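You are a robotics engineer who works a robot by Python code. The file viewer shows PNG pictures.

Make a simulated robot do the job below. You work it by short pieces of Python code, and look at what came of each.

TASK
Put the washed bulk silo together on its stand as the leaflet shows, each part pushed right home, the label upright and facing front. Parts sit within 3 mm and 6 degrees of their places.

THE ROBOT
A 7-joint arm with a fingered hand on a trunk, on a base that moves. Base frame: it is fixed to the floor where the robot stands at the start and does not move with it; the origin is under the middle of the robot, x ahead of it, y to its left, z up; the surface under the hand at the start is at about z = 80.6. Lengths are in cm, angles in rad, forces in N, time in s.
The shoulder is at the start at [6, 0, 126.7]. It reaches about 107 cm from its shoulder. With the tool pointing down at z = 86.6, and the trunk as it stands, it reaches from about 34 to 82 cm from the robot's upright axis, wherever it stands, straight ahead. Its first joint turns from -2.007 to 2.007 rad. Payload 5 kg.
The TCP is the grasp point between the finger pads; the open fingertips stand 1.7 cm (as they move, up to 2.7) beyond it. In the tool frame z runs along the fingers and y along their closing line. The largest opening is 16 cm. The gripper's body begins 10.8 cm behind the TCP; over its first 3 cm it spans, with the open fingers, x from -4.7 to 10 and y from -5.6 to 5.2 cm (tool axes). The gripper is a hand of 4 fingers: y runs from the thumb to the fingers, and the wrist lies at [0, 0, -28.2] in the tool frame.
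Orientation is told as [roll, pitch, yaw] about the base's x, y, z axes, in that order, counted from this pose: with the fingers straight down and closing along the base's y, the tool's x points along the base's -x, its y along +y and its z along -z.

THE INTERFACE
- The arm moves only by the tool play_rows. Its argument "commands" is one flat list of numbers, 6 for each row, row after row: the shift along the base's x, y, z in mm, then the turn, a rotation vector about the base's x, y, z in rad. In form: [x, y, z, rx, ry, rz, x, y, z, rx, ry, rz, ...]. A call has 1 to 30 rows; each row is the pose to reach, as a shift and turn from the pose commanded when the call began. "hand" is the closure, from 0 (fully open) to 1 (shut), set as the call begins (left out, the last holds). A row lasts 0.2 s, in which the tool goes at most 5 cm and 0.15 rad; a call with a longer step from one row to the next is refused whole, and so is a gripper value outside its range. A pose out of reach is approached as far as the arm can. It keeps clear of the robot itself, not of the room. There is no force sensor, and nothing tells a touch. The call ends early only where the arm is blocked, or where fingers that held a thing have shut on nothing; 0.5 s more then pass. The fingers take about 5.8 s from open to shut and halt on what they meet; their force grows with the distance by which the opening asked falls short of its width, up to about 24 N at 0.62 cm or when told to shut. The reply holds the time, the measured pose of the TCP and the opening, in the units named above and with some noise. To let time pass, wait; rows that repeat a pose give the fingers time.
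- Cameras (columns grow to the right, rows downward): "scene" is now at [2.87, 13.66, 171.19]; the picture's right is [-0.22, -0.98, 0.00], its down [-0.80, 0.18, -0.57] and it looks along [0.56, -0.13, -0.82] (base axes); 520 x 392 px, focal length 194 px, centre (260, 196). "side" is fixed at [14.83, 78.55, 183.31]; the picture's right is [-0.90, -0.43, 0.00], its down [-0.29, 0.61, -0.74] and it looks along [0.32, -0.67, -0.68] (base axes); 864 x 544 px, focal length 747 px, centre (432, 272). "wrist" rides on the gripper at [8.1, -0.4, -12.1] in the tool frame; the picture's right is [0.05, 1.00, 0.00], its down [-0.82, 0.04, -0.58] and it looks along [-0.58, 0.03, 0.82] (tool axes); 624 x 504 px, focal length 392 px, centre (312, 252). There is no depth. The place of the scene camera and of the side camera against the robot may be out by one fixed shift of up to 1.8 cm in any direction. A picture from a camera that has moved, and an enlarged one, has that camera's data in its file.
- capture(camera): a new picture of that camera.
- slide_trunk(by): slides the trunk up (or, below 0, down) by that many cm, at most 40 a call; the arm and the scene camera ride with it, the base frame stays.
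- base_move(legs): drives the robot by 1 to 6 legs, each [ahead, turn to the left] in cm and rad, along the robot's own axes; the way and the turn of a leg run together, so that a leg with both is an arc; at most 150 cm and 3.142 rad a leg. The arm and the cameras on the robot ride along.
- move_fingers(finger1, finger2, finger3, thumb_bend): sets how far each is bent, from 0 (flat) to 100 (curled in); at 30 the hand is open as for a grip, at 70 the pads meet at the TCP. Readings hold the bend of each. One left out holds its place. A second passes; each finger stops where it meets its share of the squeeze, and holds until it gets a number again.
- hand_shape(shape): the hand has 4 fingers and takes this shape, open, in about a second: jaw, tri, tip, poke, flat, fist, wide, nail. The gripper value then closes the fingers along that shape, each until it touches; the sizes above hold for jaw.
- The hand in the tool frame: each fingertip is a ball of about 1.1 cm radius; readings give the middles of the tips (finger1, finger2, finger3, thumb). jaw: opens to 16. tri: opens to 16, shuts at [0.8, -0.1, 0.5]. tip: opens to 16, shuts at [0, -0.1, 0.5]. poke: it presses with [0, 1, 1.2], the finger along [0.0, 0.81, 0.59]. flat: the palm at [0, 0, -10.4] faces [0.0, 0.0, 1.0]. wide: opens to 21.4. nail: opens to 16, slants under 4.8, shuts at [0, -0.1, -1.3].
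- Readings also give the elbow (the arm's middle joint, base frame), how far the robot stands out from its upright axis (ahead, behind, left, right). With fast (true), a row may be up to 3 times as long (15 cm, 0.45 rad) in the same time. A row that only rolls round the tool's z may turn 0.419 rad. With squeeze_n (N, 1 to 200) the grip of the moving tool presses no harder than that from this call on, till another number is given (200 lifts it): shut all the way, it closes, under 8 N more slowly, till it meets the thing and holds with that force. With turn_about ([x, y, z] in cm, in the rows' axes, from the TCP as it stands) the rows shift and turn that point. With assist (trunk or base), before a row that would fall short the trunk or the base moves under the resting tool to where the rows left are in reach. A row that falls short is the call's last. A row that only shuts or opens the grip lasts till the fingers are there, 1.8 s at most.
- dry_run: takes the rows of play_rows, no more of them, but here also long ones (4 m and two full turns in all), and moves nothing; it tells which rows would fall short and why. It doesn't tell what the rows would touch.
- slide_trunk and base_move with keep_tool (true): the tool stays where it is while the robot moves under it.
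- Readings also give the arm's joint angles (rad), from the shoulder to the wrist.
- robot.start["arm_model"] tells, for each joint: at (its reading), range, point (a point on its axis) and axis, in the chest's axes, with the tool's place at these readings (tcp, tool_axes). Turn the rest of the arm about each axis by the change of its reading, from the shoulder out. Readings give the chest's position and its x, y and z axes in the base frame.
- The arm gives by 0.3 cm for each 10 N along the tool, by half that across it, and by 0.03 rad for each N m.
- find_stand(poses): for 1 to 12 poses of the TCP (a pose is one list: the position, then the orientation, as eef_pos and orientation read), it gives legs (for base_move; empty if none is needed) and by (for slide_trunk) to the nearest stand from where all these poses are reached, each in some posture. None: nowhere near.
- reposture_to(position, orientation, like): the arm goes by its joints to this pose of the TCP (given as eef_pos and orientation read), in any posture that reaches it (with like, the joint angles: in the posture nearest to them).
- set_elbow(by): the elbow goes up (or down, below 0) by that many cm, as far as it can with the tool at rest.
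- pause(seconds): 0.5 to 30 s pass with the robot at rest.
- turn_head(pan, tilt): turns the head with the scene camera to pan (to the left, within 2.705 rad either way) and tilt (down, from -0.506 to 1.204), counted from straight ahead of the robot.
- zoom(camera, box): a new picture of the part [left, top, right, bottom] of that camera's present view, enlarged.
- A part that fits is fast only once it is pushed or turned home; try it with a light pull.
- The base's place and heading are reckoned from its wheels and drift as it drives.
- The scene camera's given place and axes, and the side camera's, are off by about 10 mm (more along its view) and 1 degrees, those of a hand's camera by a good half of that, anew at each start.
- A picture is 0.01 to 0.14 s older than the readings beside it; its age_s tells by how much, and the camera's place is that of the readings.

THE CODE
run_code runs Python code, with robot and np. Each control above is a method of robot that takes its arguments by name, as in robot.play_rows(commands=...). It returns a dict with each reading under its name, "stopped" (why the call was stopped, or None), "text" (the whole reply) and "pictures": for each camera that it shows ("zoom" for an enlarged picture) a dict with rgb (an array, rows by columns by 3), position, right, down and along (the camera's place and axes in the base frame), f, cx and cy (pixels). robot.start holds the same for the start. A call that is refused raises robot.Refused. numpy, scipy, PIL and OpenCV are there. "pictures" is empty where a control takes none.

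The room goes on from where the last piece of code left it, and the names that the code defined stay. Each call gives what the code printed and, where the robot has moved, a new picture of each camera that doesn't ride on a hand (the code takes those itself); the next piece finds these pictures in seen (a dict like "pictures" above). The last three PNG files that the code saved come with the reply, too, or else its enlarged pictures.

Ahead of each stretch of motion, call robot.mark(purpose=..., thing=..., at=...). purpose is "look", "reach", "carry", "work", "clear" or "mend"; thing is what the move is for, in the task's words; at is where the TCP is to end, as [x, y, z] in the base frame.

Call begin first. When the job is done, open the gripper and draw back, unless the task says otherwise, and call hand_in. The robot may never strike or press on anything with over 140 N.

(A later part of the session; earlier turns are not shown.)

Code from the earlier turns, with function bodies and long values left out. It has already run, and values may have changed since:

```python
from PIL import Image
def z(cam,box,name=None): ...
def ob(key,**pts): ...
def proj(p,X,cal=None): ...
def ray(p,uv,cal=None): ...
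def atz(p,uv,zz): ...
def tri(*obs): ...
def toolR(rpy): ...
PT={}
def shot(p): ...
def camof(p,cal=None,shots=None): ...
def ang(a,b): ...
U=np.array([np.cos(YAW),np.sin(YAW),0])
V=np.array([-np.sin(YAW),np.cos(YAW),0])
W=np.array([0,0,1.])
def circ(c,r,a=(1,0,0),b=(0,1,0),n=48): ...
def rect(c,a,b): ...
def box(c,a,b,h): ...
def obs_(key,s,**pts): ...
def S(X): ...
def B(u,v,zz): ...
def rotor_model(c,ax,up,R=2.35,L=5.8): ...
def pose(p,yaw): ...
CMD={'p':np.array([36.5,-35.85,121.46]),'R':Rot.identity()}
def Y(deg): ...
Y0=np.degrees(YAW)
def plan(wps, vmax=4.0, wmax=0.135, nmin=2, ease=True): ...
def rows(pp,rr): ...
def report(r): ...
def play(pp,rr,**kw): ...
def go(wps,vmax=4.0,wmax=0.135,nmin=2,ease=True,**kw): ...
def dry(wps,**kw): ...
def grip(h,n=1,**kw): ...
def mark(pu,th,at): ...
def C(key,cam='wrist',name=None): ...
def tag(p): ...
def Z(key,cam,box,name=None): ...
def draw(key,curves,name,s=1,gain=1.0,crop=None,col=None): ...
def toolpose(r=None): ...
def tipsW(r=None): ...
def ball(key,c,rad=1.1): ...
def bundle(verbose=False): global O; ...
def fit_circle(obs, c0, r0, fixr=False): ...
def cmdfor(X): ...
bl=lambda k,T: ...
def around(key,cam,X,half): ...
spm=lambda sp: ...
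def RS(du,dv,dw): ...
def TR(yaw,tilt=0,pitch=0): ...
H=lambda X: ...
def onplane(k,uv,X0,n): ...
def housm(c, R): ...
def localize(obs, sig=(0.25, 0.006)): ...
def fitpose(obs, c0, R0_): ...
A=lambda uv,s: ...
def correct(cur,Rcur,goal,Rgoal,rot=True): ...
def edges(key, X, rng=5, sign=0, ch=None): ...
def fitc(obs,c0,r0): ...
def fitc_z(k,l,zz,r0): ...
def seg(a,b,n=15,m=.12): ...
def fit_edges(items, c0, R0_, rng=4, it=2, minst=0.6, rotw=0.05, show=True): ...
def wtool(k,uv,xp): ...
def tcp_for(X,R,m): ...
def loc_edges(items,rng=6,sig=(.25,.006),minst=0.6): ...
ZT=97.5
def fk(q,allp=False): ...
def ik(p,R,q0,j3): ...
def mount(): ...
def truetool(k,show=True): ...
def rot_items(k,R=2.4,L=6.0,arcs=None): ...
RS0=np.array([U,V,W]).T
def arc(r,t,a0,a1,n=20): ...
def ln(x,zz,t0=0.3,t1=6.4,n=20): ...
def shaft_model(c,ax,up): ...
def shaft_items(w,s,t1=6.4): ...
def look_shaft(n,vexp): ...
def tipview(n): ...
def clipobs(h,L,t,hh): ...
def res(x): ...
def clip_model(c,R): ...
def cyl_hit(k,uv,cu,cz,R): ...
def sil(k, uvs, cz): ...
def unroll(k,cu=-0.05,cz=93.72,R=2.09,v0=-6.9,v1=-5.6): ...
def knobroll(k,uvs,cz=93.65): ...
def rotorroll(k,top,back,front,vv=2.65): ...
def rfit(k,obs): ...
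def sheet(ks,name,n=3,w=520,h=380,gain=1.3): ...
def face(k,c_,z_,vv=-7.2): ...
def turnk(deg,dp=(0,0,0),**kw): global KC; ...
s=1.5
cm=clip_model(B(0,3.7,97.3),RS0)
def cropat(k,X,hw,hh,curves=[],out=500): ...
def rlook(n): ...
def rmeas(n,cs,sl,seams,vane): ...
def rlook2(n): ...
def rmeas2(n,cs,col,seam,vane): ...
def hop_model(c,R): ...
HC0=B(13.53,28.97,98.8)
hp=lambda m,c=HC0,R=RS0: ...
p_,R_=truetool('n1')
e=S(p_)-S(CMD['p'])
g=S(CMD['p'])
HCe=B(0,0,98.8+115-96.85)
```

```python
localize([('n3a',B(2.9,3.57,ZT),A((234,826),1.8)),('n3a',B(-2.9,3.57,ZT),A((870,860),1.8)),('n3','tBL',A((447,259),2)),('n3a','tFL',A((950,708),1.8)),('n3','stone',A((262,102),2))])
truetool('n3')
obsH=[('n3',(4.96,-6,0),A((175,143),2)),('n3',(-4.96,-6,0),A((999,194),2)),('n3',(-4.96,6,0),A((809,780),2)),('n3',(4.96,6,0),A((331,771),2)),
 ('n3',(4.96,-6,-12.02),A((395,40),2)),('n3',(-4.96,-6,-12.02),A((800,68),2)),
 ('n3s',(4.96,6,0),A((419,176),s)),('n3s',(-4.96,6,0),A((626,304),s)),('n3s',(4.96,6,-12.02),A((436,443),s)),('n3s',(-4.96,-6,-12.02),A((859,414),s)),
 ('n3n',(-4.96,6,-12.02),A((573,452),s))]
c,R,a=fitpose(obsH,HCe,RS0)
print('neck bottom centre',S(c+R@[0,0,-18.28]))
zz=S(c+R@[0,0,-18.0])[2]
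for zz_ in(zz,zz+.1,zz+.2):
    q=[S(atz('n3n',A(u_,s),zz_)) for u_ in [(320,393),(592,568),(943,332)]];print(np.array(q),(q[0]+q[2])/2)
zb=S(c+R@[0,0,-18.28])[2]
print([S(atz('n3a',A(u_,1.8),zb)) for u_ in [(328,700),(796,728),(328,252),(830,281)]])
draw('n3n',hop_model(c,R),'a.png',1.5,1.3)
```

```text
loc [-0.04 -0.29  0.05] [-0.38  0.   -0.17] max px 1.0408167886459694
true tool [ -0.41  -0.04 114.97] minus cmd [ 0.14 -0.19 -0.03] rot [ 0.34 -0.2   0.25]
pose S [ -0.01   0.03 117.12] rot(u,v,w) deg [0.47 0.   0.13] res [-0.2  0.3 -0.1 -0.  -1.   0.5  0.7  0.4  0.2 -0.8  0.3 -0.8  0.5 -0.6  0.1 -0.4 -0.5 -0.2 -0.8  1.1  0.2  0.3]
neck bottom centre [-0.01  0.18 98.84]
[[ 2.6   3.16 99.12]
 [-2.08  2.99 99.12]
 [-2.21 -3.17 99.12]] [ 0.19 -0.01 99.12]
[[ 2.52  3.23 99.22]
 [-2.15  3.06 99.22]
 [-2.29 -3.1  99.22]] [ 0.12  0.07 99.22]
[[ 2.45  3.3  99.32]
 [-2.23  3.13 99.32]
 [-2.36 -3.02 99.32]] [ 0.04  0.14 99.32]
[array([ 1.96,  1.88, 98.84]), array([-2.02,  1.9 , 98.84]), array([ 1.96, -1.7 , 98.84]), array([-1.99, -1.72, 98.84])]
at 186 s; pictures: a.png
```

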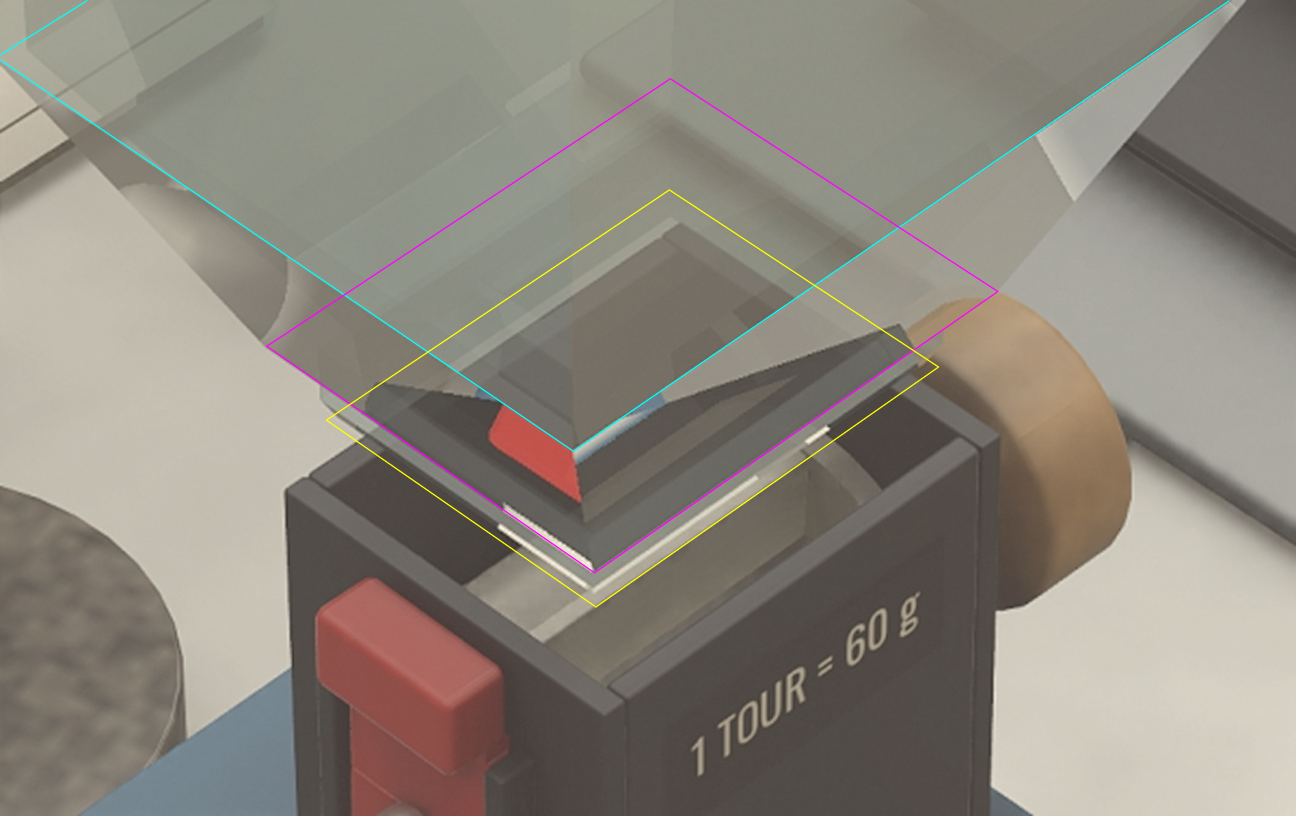

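```python
pS,RSd=correct(c,R,B(0,0,114.5),RS0);print(S(pS))
mark('carry','hopper',pS)
r=go([(pS+1.7*W,RSd),(pS+0.1*W,None)],vmax=0.6)
C('n4');around('n4n','side',B(0,0,98.5),50);around('n4s','side',B(0,0,106),150)
HS=hop_model(B(0,0,114.5),RS0)
draw('n4n',HS,'a.png',1.5,1.3);draw('n4s',HS,'b.png',1.5,1.2)
```

```text
[ -0.54   0.1  112.38]
stop None | S [ -0.33   0.16 112.46] err(S) [ 0.21  0.06 -0.02] rot err deg [ 0.01 -0.14 -0.27] open 9.77 t 187.9
   tips [[3.03, 6.23, 0.61], [-0.01, 5.38, 0.58], [-2.91, 6.07, 0.62], [0.02, -6.43, 0.35]] bend [44.0, 48.0, 45.0, 45.0] q [0.84, 0.541, 1.035, 1.911, -0.878, 1.204, -2.695] chest [0.05, -0.07, 126.77]
at 188 s; pictures: scene, side, a.png, b.png
```

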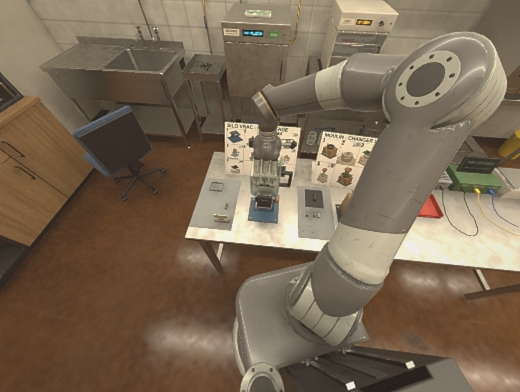

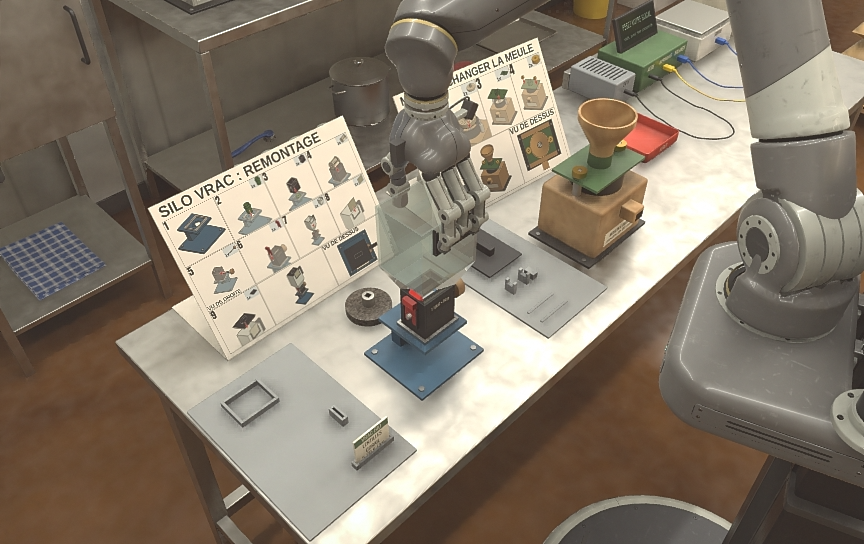

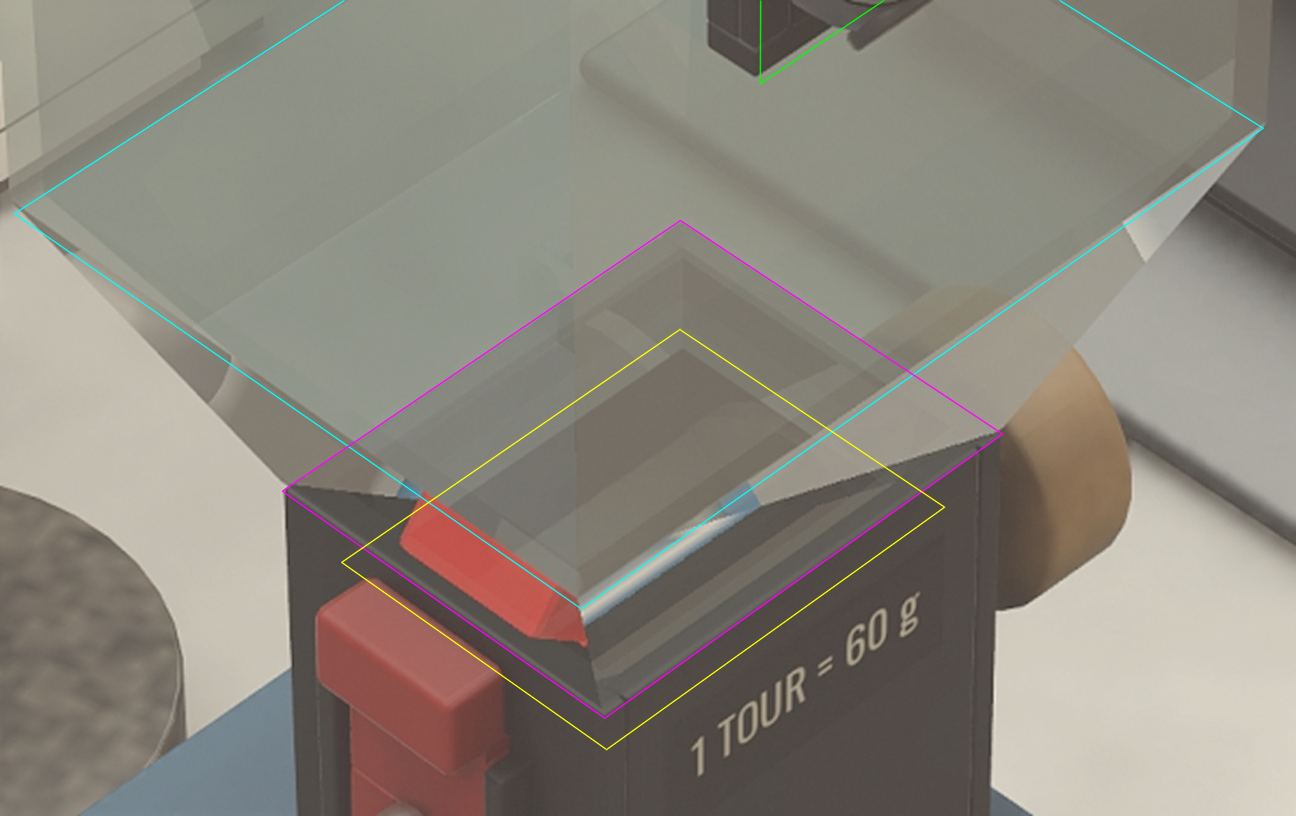

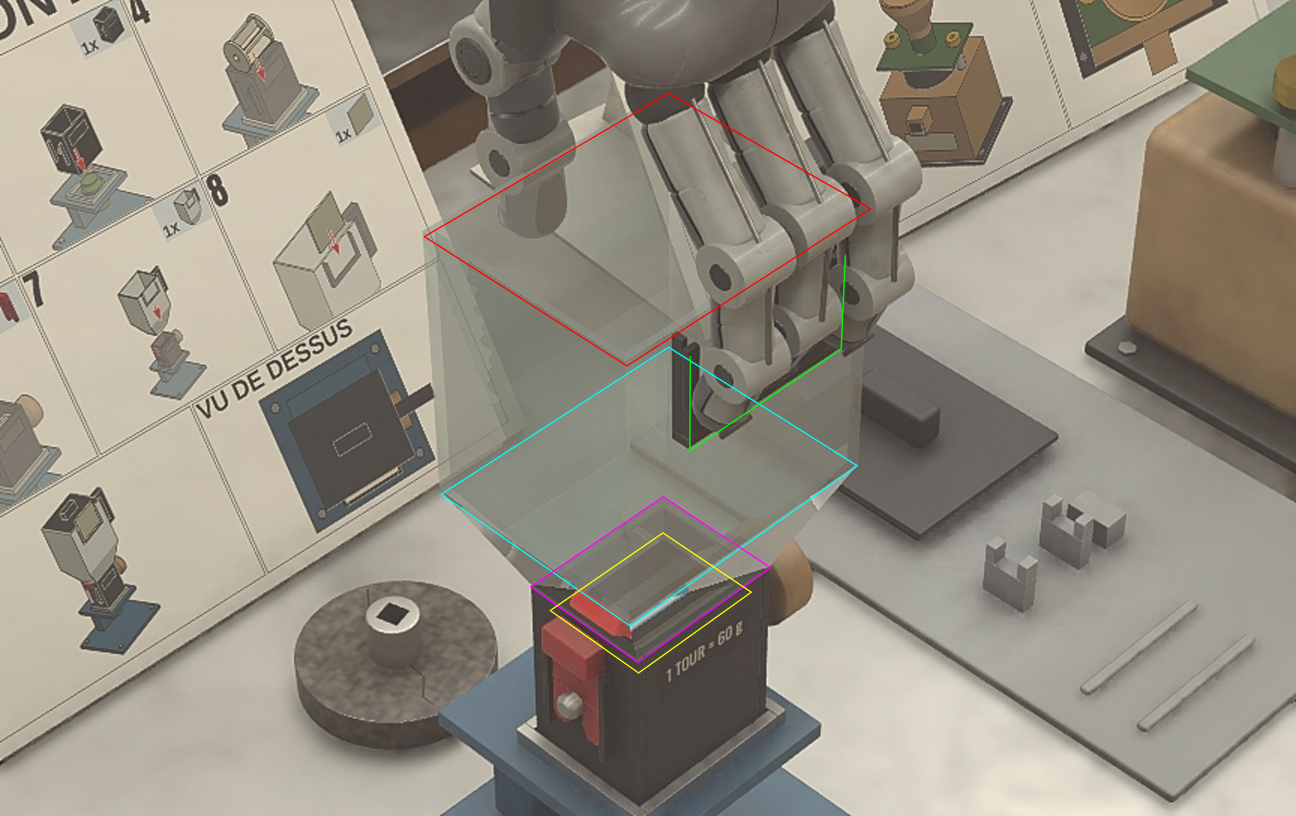

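```python
mark('work','hopper',pS)
r=go([(pS-0.55*W,None)],vmax=0.3)
around('n5n','side',B(0,0,98.5),50)
r=go([(pS+0.25*W,None)],vmax=0.4)
around('n6n','side',B(0,0,98.5),50)
Image.fromarray(np.hstack([draw(k,HS,None,2,1.3,crop=(330,0,560,500)) for k in('n4n','n5n','n6n')])).save('a.png')
```

```text
stop None | S [ -0.43   0.1  112.3 ] err(S) [ 0.11 -0.    0.47] rot err deg [ 0.01 -0.37 -0.27] open 9.75 t 188.9
   tips [[3.03, 6.23, 0.61], [-0.01, 5.38, 0.58], [-2.91, 6.07, 0.62], [0.02, -6.43, 0.35]] bend [44.0, 48.0, 45.0, 45.0] q [0.836, 0.545, 1.031, 1.913, -0.88, 1.196, -2.69] chest [-0.02, -0.12, 126.74]
stop None | S [ -0.42   0.06 112.4 ] err(S) [ 0.12 -0.04 -0.23] rot err deg [-0.05 -0.14 -0.27] open 9.74 t 190.0
   tips [[3.03, 6.23, 0.61], [-0.01, 5.38, 0.58], [-2.91, 6.07, 0.62], [0.02, -6.43, 0.35]] bend [44.0, 48.0, 45.0, 45.0] q [0.84, 0.539, 1.035, 1.913, -0.874, 1.201, -2.697] chest [-0.07, 0.04, 126.66]
at 190 s; pictures: scene, side, a.png
```

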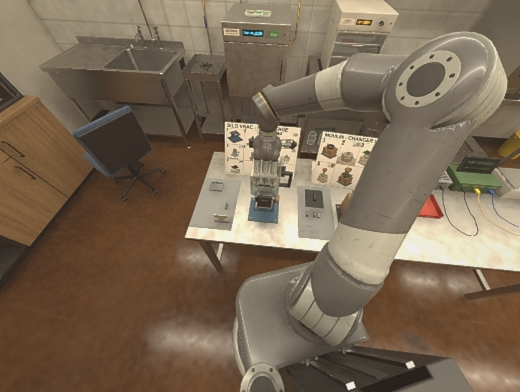

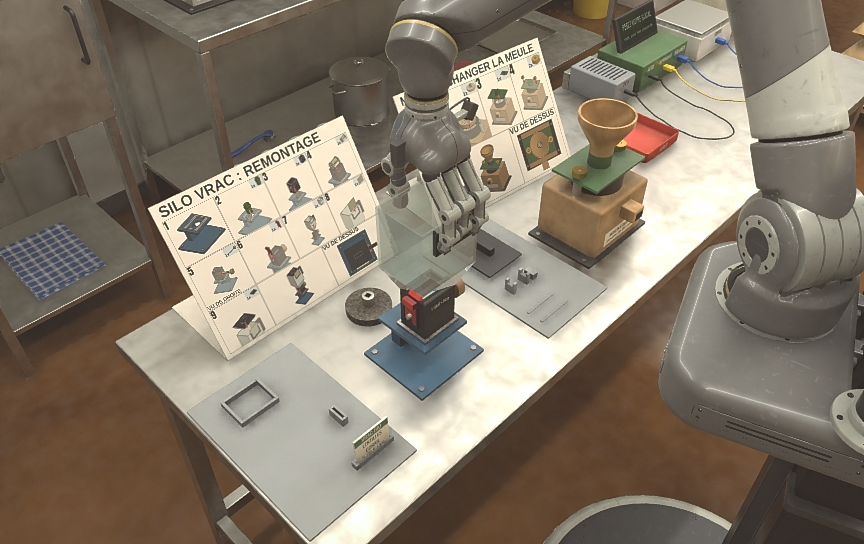

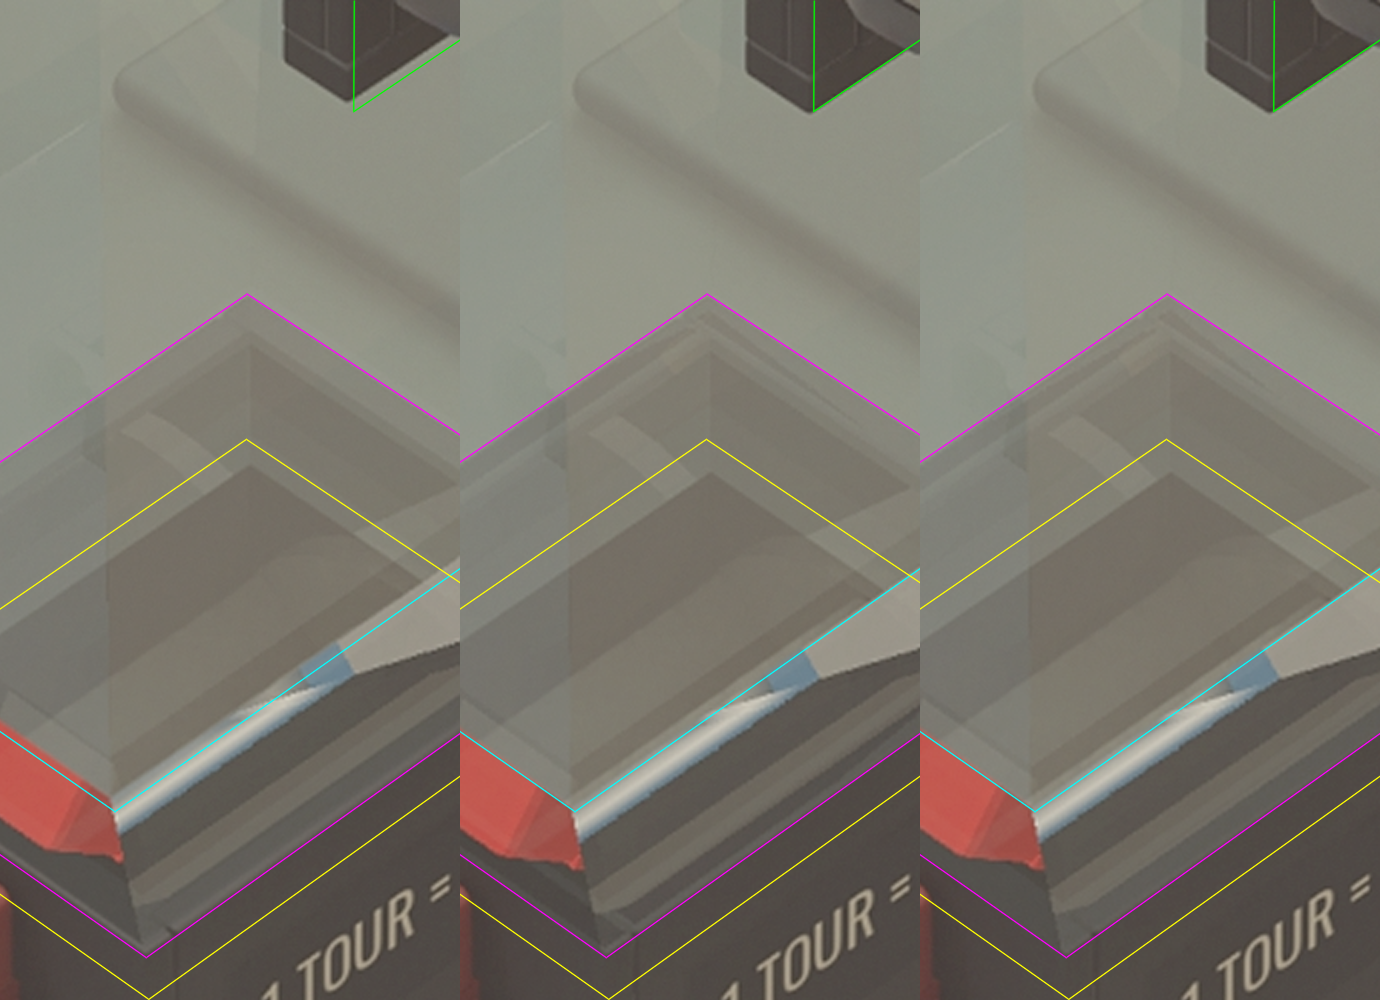

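```python
mark('clear','hopper',pS+5.5*W)
r=go([(pS,None)],hand=0.24,nmin=4,ease=False)
r=go([(pS+3.0*W,None),(pS+5.6*W+1.0*V,None)],vmax=2.2)
RL=TR(Y0+90,5)
mark('reach','label',B(-8.05,21.1,86.5))
r=go([(B(-3.5,9,118.5),None),(B(-7.5,19,110),None),(B(-8.05,21.1,95),RL),(B(-8.05,21.1,89.6),None)],vmax=3.2,hand=0.87,squeeze_n=10)
C('p1');around('p1s','side',B(-8.3,21,85),55);around('p1a','wrist',B(-8.2,21,85),150)
def lab_model(c,R,hw=3.47,h=6.22,t=0.17):
    f=lambda l:np.array(l,float)@R.T+c
    return [f([(-t,hw,0),(-t,-hw,0),(-t,-hw,-h),(-t,hw,-h),(-t,hw,0)]),f([(-t,hw,0),(t,hw,0),(t,-hw,0),(-t,-hw,0)]),f([(t,-hw,0),(t,-hw,-h)])]
draw('p1a',[],'a.png',1.5,1.2);draw('p1s',lab_model(B(-8,20.94,86.75),RS0),'b.png',1.5,1.2)
around('p1h','side',B(-3,0,112),75);draw('p1h',HS,'c.png',1.5,1.2)
```

```text
stop None | S [ -0.48   0.12 112.21] err(S) [ 0.07  0.01 -0.17] rot err deg [-0.05 -0.14 -0.27] open 11.89 t 192.2
   tips [[2.97, 7.08, 0.58], [0.01, 7.06, 0.62], [-3.04, 7.11, 0.65], [-0.02, -7.26, 0.45]] bend [40.0, 40.0, 40.0, 41.0] q [0.836, 0.543, 1.031, 1.911, -0.878, 1.201, -2.693] chest [-0.11, 0.04, 126.68]
stop None | S [ -0.54   1.13 117.87] err(S) [ 0.    0.03 -0.11] rot err deg [-0.05 -0.14 -0.27] open 11.89 t 193.6
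   tips [[2.97, 7.08, 0.58], [0.01, 7.06, 0.62], [-3.04, 7.11, 0.65], [-0.02, -7.26, 0.45]] bend [40.0, 40.0, 40.0, 41.0] q [0.857, 0.469, 1.082, 1.84, -0.833, 1.333, -2.789] chest [-0.1, 0.03, 126.68]
stop None | S [-8.01 21.22 89.46] err(S) [ 0.04  0.12 -0.14] rot err deg [-0.11  0.1  -0.05] open 2.07 t 197.2
   tips [[3.06, 2.09, 0.59], [-0.07, 2.12, 0.59], [-3.03, 2.18, 0.62], [-0.01, -2.29, 0.35]] bend [65.0, 65.0, 65.0, 65.0] q [0.178, 1.033, 0.75, 1.754, -1.108, 0.93, -2.054] chest [-0.1, 0.05, 126.7]
at 197 s; pictures: scene, side, a.png, b.png, c.png
```

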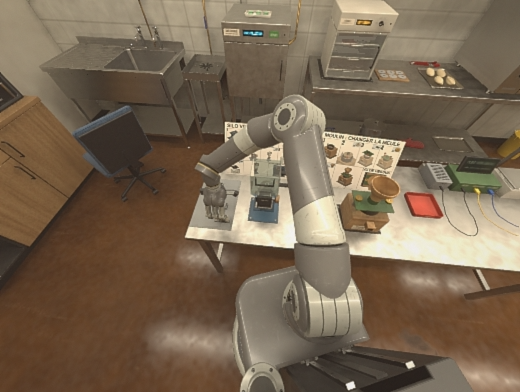

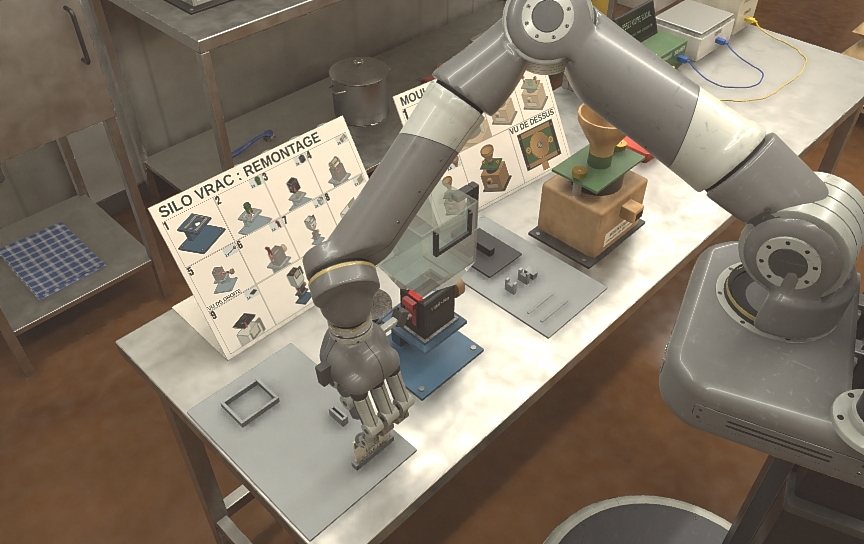

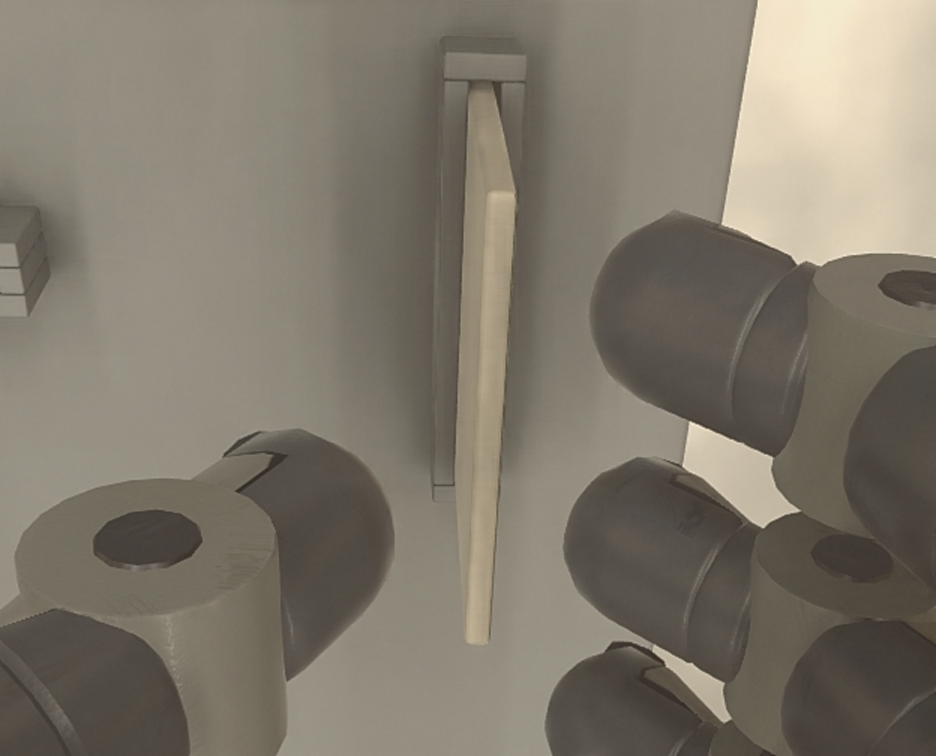

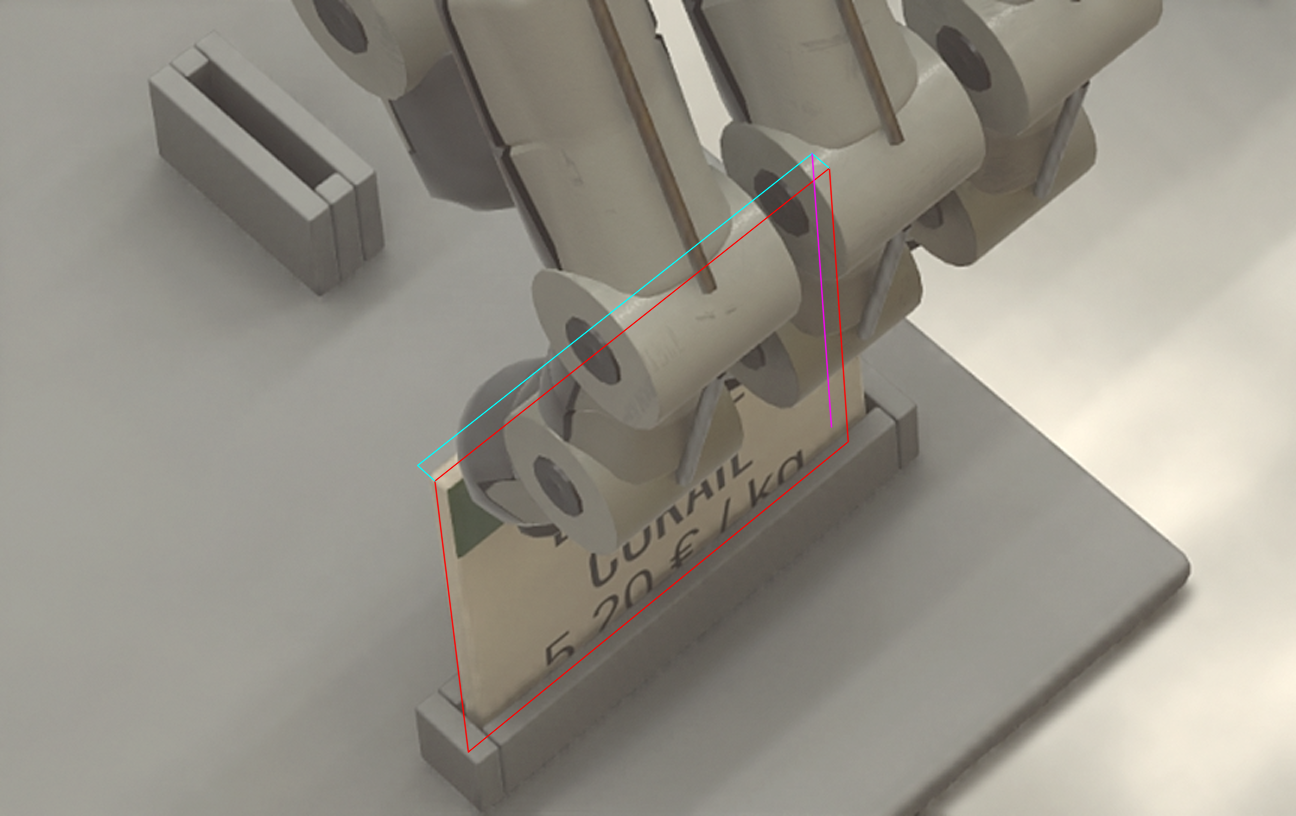

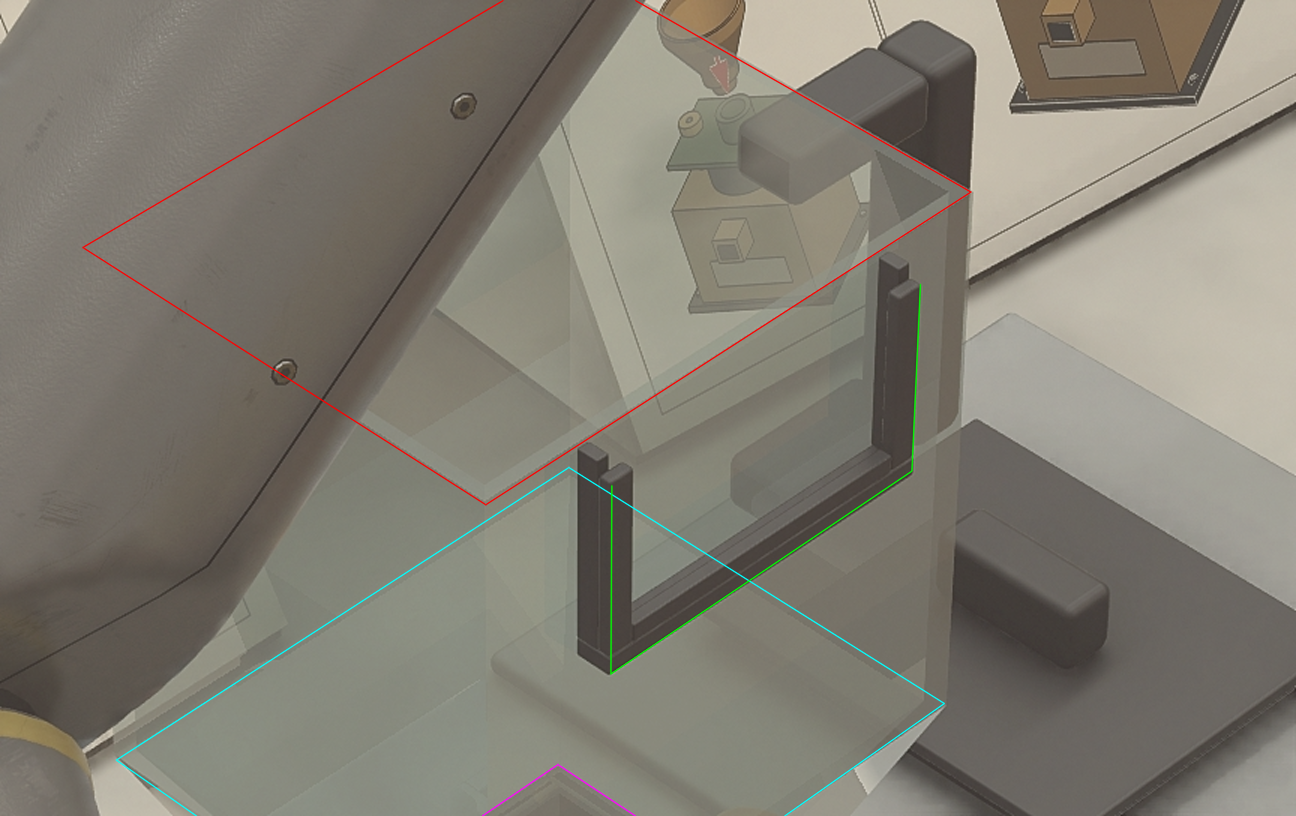

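```python
k='p1a'
for q in [(487,193),(515,194),(465,642),(490,643)]:print('top',S(atz(k,A(q,s),86.75)))
for q in [(468,83),(501,84),(443,52),(527,55),(433,499)]:print('holder',S(atz(k,A(q,s),81.7)))
k='p1s'
print('holder side',[S(atz(k,A(q,s),z_)) for q,z_ in[((918,455),80.52),((917,407),81.7),((479,762),81.7),((415,707),81.7)]],'label TL',S(atz(k,A((446,490),s),86.75)),S(atz(k,A((432,478),s),86.75)))
k='p1h'
for nm,q,uu in[('spL back out',(577,450),-4.96),('spL back in',(591,441),-4.96),('spR back in',(879,259),-4.96),('spR back out',(892,251),-4.96),('lipL fo',(612,481),-5.76),('lipL fi',(633,468),-5.76),('lipR fi',(901,297),-5.76),('lipR fo',(921,284),-5.76),('bar top back R',(872,447),-4.96),('bar front top R',(891,459),-5.76),('spL front out',(598,463),-5.48),('spL bottom',(611,659),-5.76)]:print(nm,S(onplane(k,A(q,s),B(uu,0,0),U)))
truetool('p1');print(np.array([S(t) for t in tipsW()]))
```

```text
top [-8.18 17.72 86.75]
top [-8.52 17.72 86.75]
top [-8.18 24.59 86.75]
top [-8.56 24.61 86.75]
holder [-8.3  17.64 81.7 ]
holder [-8.81 17.64 81.7 ]
holder [-7.91 17.21 81.7 ]
holder [-9.19 17.2  81.7 ]
holder [-7.94 25.1  81.7 ]
holder side [array([-9.01, 16.94, 80.52]), array([-9.06, 16.95, 81.7 ]), array([-9.02, 24.86, 81.7 ]), array([-7.77, 24.9 , 81.7 ])] label TL [-8.38 24.4  86.75] [-8.11 24.41 86.75]
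spL back out [ -4.96   3.85 114.41]
spL back in [ -4.96   3.51 114.41]
spR back in [ -4.96  -3.63 114.33]
spR back out [ -4.96  -3.96 114.32]
lipL fo [ -5.76   3.83 114.19]
lipL fi [ -5.76   3.32 114.18]
lipR fi [ -5.76  -3.33 114.1 ]
lipR fo [ -5.76  -3.84 114.1 ]
bar top back R [ -4.96  -3.64 110.1 ]
bar front top R [ -5.76  -3.25 110.52]
spL front out [ -5.48   3.88 114.45]
spL bottom [ -5.76   3.83 110.24]
true tool [-8.03 21.25 89.39] minus cmd [ 0.02  0.15 -0.21] rot [-0.03  0.06 -0.12]
[[-10.15  18.16  89.06]
 [-10.17  21.29  89.06]
 [-10.23  24.25  89.03]
 [ -5.76  21.23  88.91]]
at 197 s; pictures: none, as the robot has not moved
```

```python
mark('reach','label',B(-8.38,21.0,86.7))
r=go([(B(-8.36,21.02,88.3),None),(B(-8.38,21.0,86.7),None)],vmax=1.2,hand=0.92)
r=grip(1.0,3,squeeze_n=10)
C('p2');around('p2s','side',B(-8.3,21,85),55);around('p2a','wrist',B(-8.2,20.5,85),170)
draw('p2a',[],'a.png',1.5,1.2);draw('p2s',lab_model(B(-8.25,20.94,86.75),RS0),'b.png',1.5,1.2);print(np.array([S(t) for t in tipsW()]))
```

```text
stop None | S [-8.28 20.91 86.73] err(S) [ 0.1  -0.09  0.03] rot err deg [-0.11  0.1  -0.17] open 1.41 t 198.7
   tips [[2.95, 1.63, 0.65], [-0.04, 1.72, 0.55], [-2.99, 1.63, 0.61], [-0.04, -1.65, 0.29]] bend [67.0, 67.0, 67.0, 67.0] q [0.166, 1.084, 0.73, 1.749, -1.15, 0.892, -2.009] chest [-0.09, 0.03, 126.69]
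stop None | S [-8.31 20.94 86.74] err(S) [ 0.07 -0.06  0.04] rot err deg [-0.11  0.1  -0.17] open 0.07 t 200.2
   tips [[3.05, 1.02, 0.62], [0.01, 0.97, 0.57], [-3.0, 1.05, 0.65], [-0.03, -1.29, 0.39]] bend [70.0, 70.0, 70.0, 70.0] q [0.166, 1.084, 0.73, 1.749, -1.15, 0.892, -2.009] chest [-0.11, 0.05, 126.69]
[[-9.39 17.89 86.22]
 [-9.33 20.93 86.26]
 [-9.41 23.94 86.18]
 [-7.06 20.96 86.24]]
at 200 s; pictures: scene, side, a.png, b.png
```

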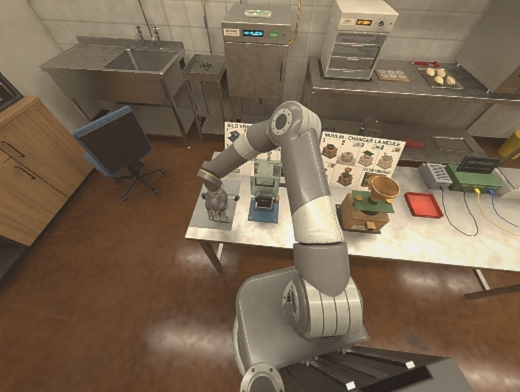

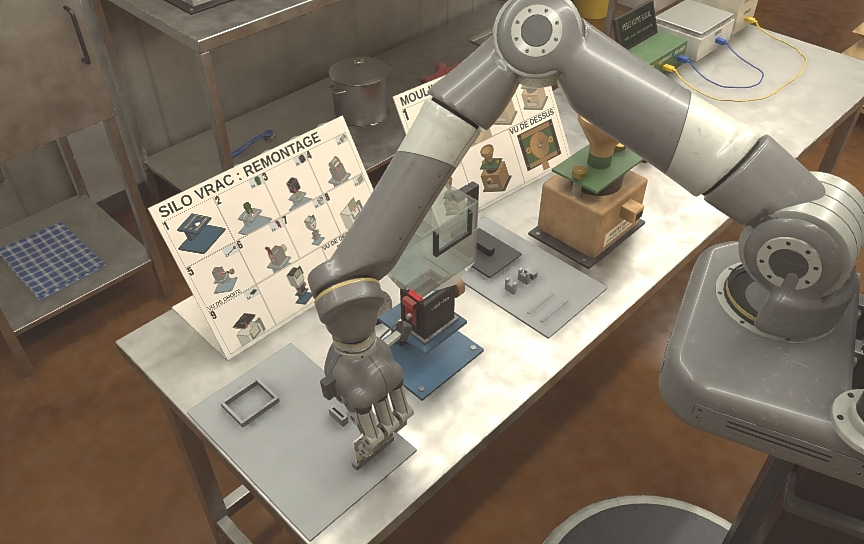

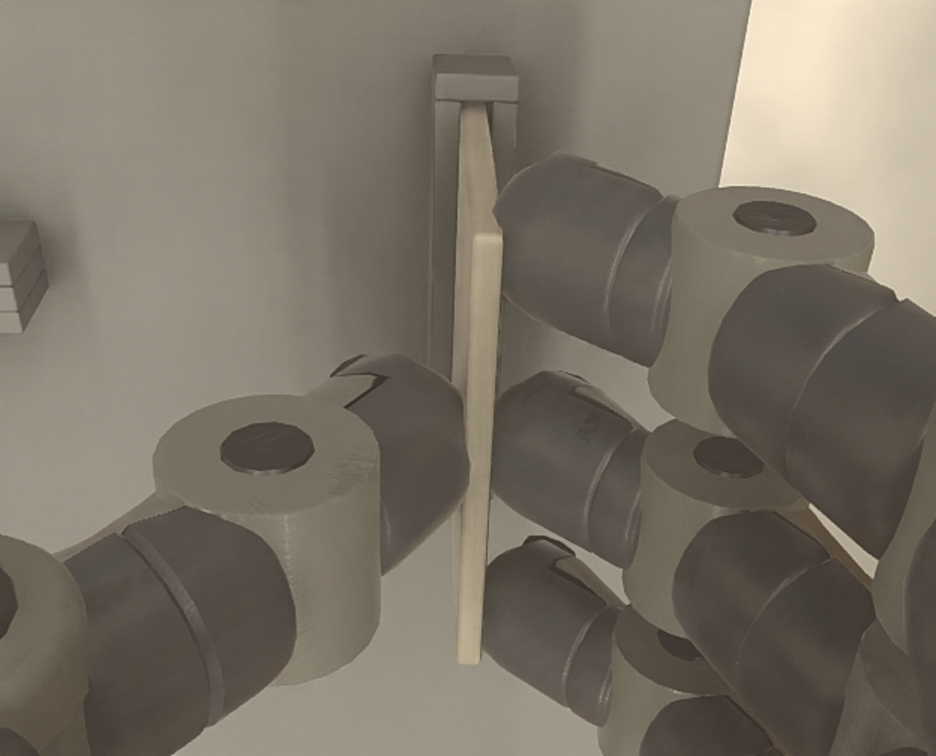

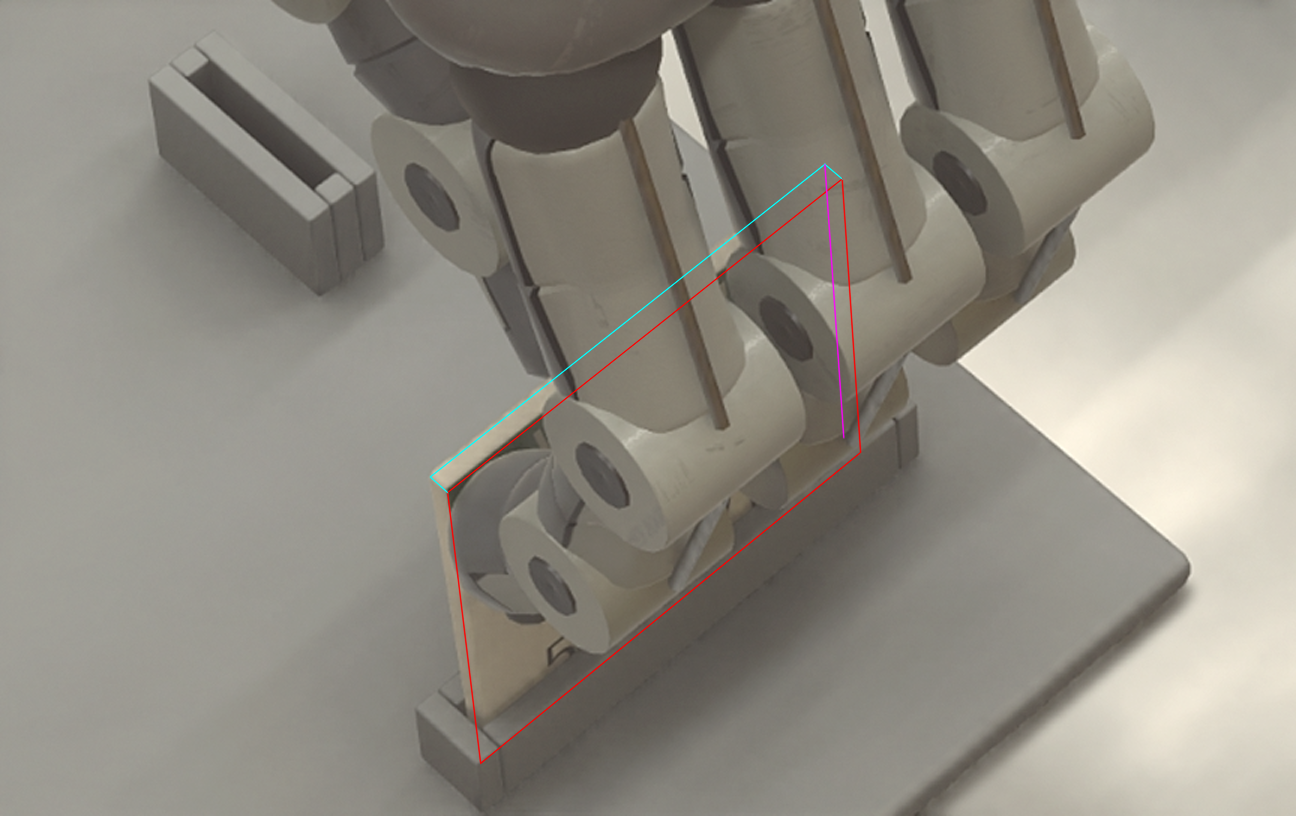

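```python
mark('carry','label',B(-5.35,0.15,116.3))
r=go([(B(-8.38,21.0,88.6),None),(B(-8.3,20.5,95),None),(B(-7.5,16,114),None),(B(-6,7,122.6),None),(B(-5.35,0.15,121.6),None)],vmax=3.0)
C('p3');around('p3s','side',B(-5,0,116),75);around('p3a','wrist',B(-5.2,-0.8,118),170);around('p3c','scene',B(-5,0,116),30)
lm=lab_model(B(-5.22,0,121.62),RS0)
draw('p3a',[],'a.png',1.8,1.2);draw('p3s',lm,'b.png',1.5,1.2);draw('p3c',lm+HS,'c.png',2,1.2)
```

```text
stop None | S [ -5.26   0.21 121.54] err(S) [ 0.09  0.06 -0.06] rot err deg [-0.   -0.02 -0.05] open 0.07 t 204.5
   tips [[3.05, 1.02, 0.62], [0.01, 0.97, 0.57], [-3.0, 1.05, 0.65], [-0.03, -1.29, 0.39]] bend [70.0, 70.0, 70.0, 70.0] q [1.019, 0.363, 1.216, 1.89, -0.73, 1.443, -2.911] chest [0.02, 0.02, 126.68]
at 204 s; pictures: scene, side, a.png, b.png, c.png
```

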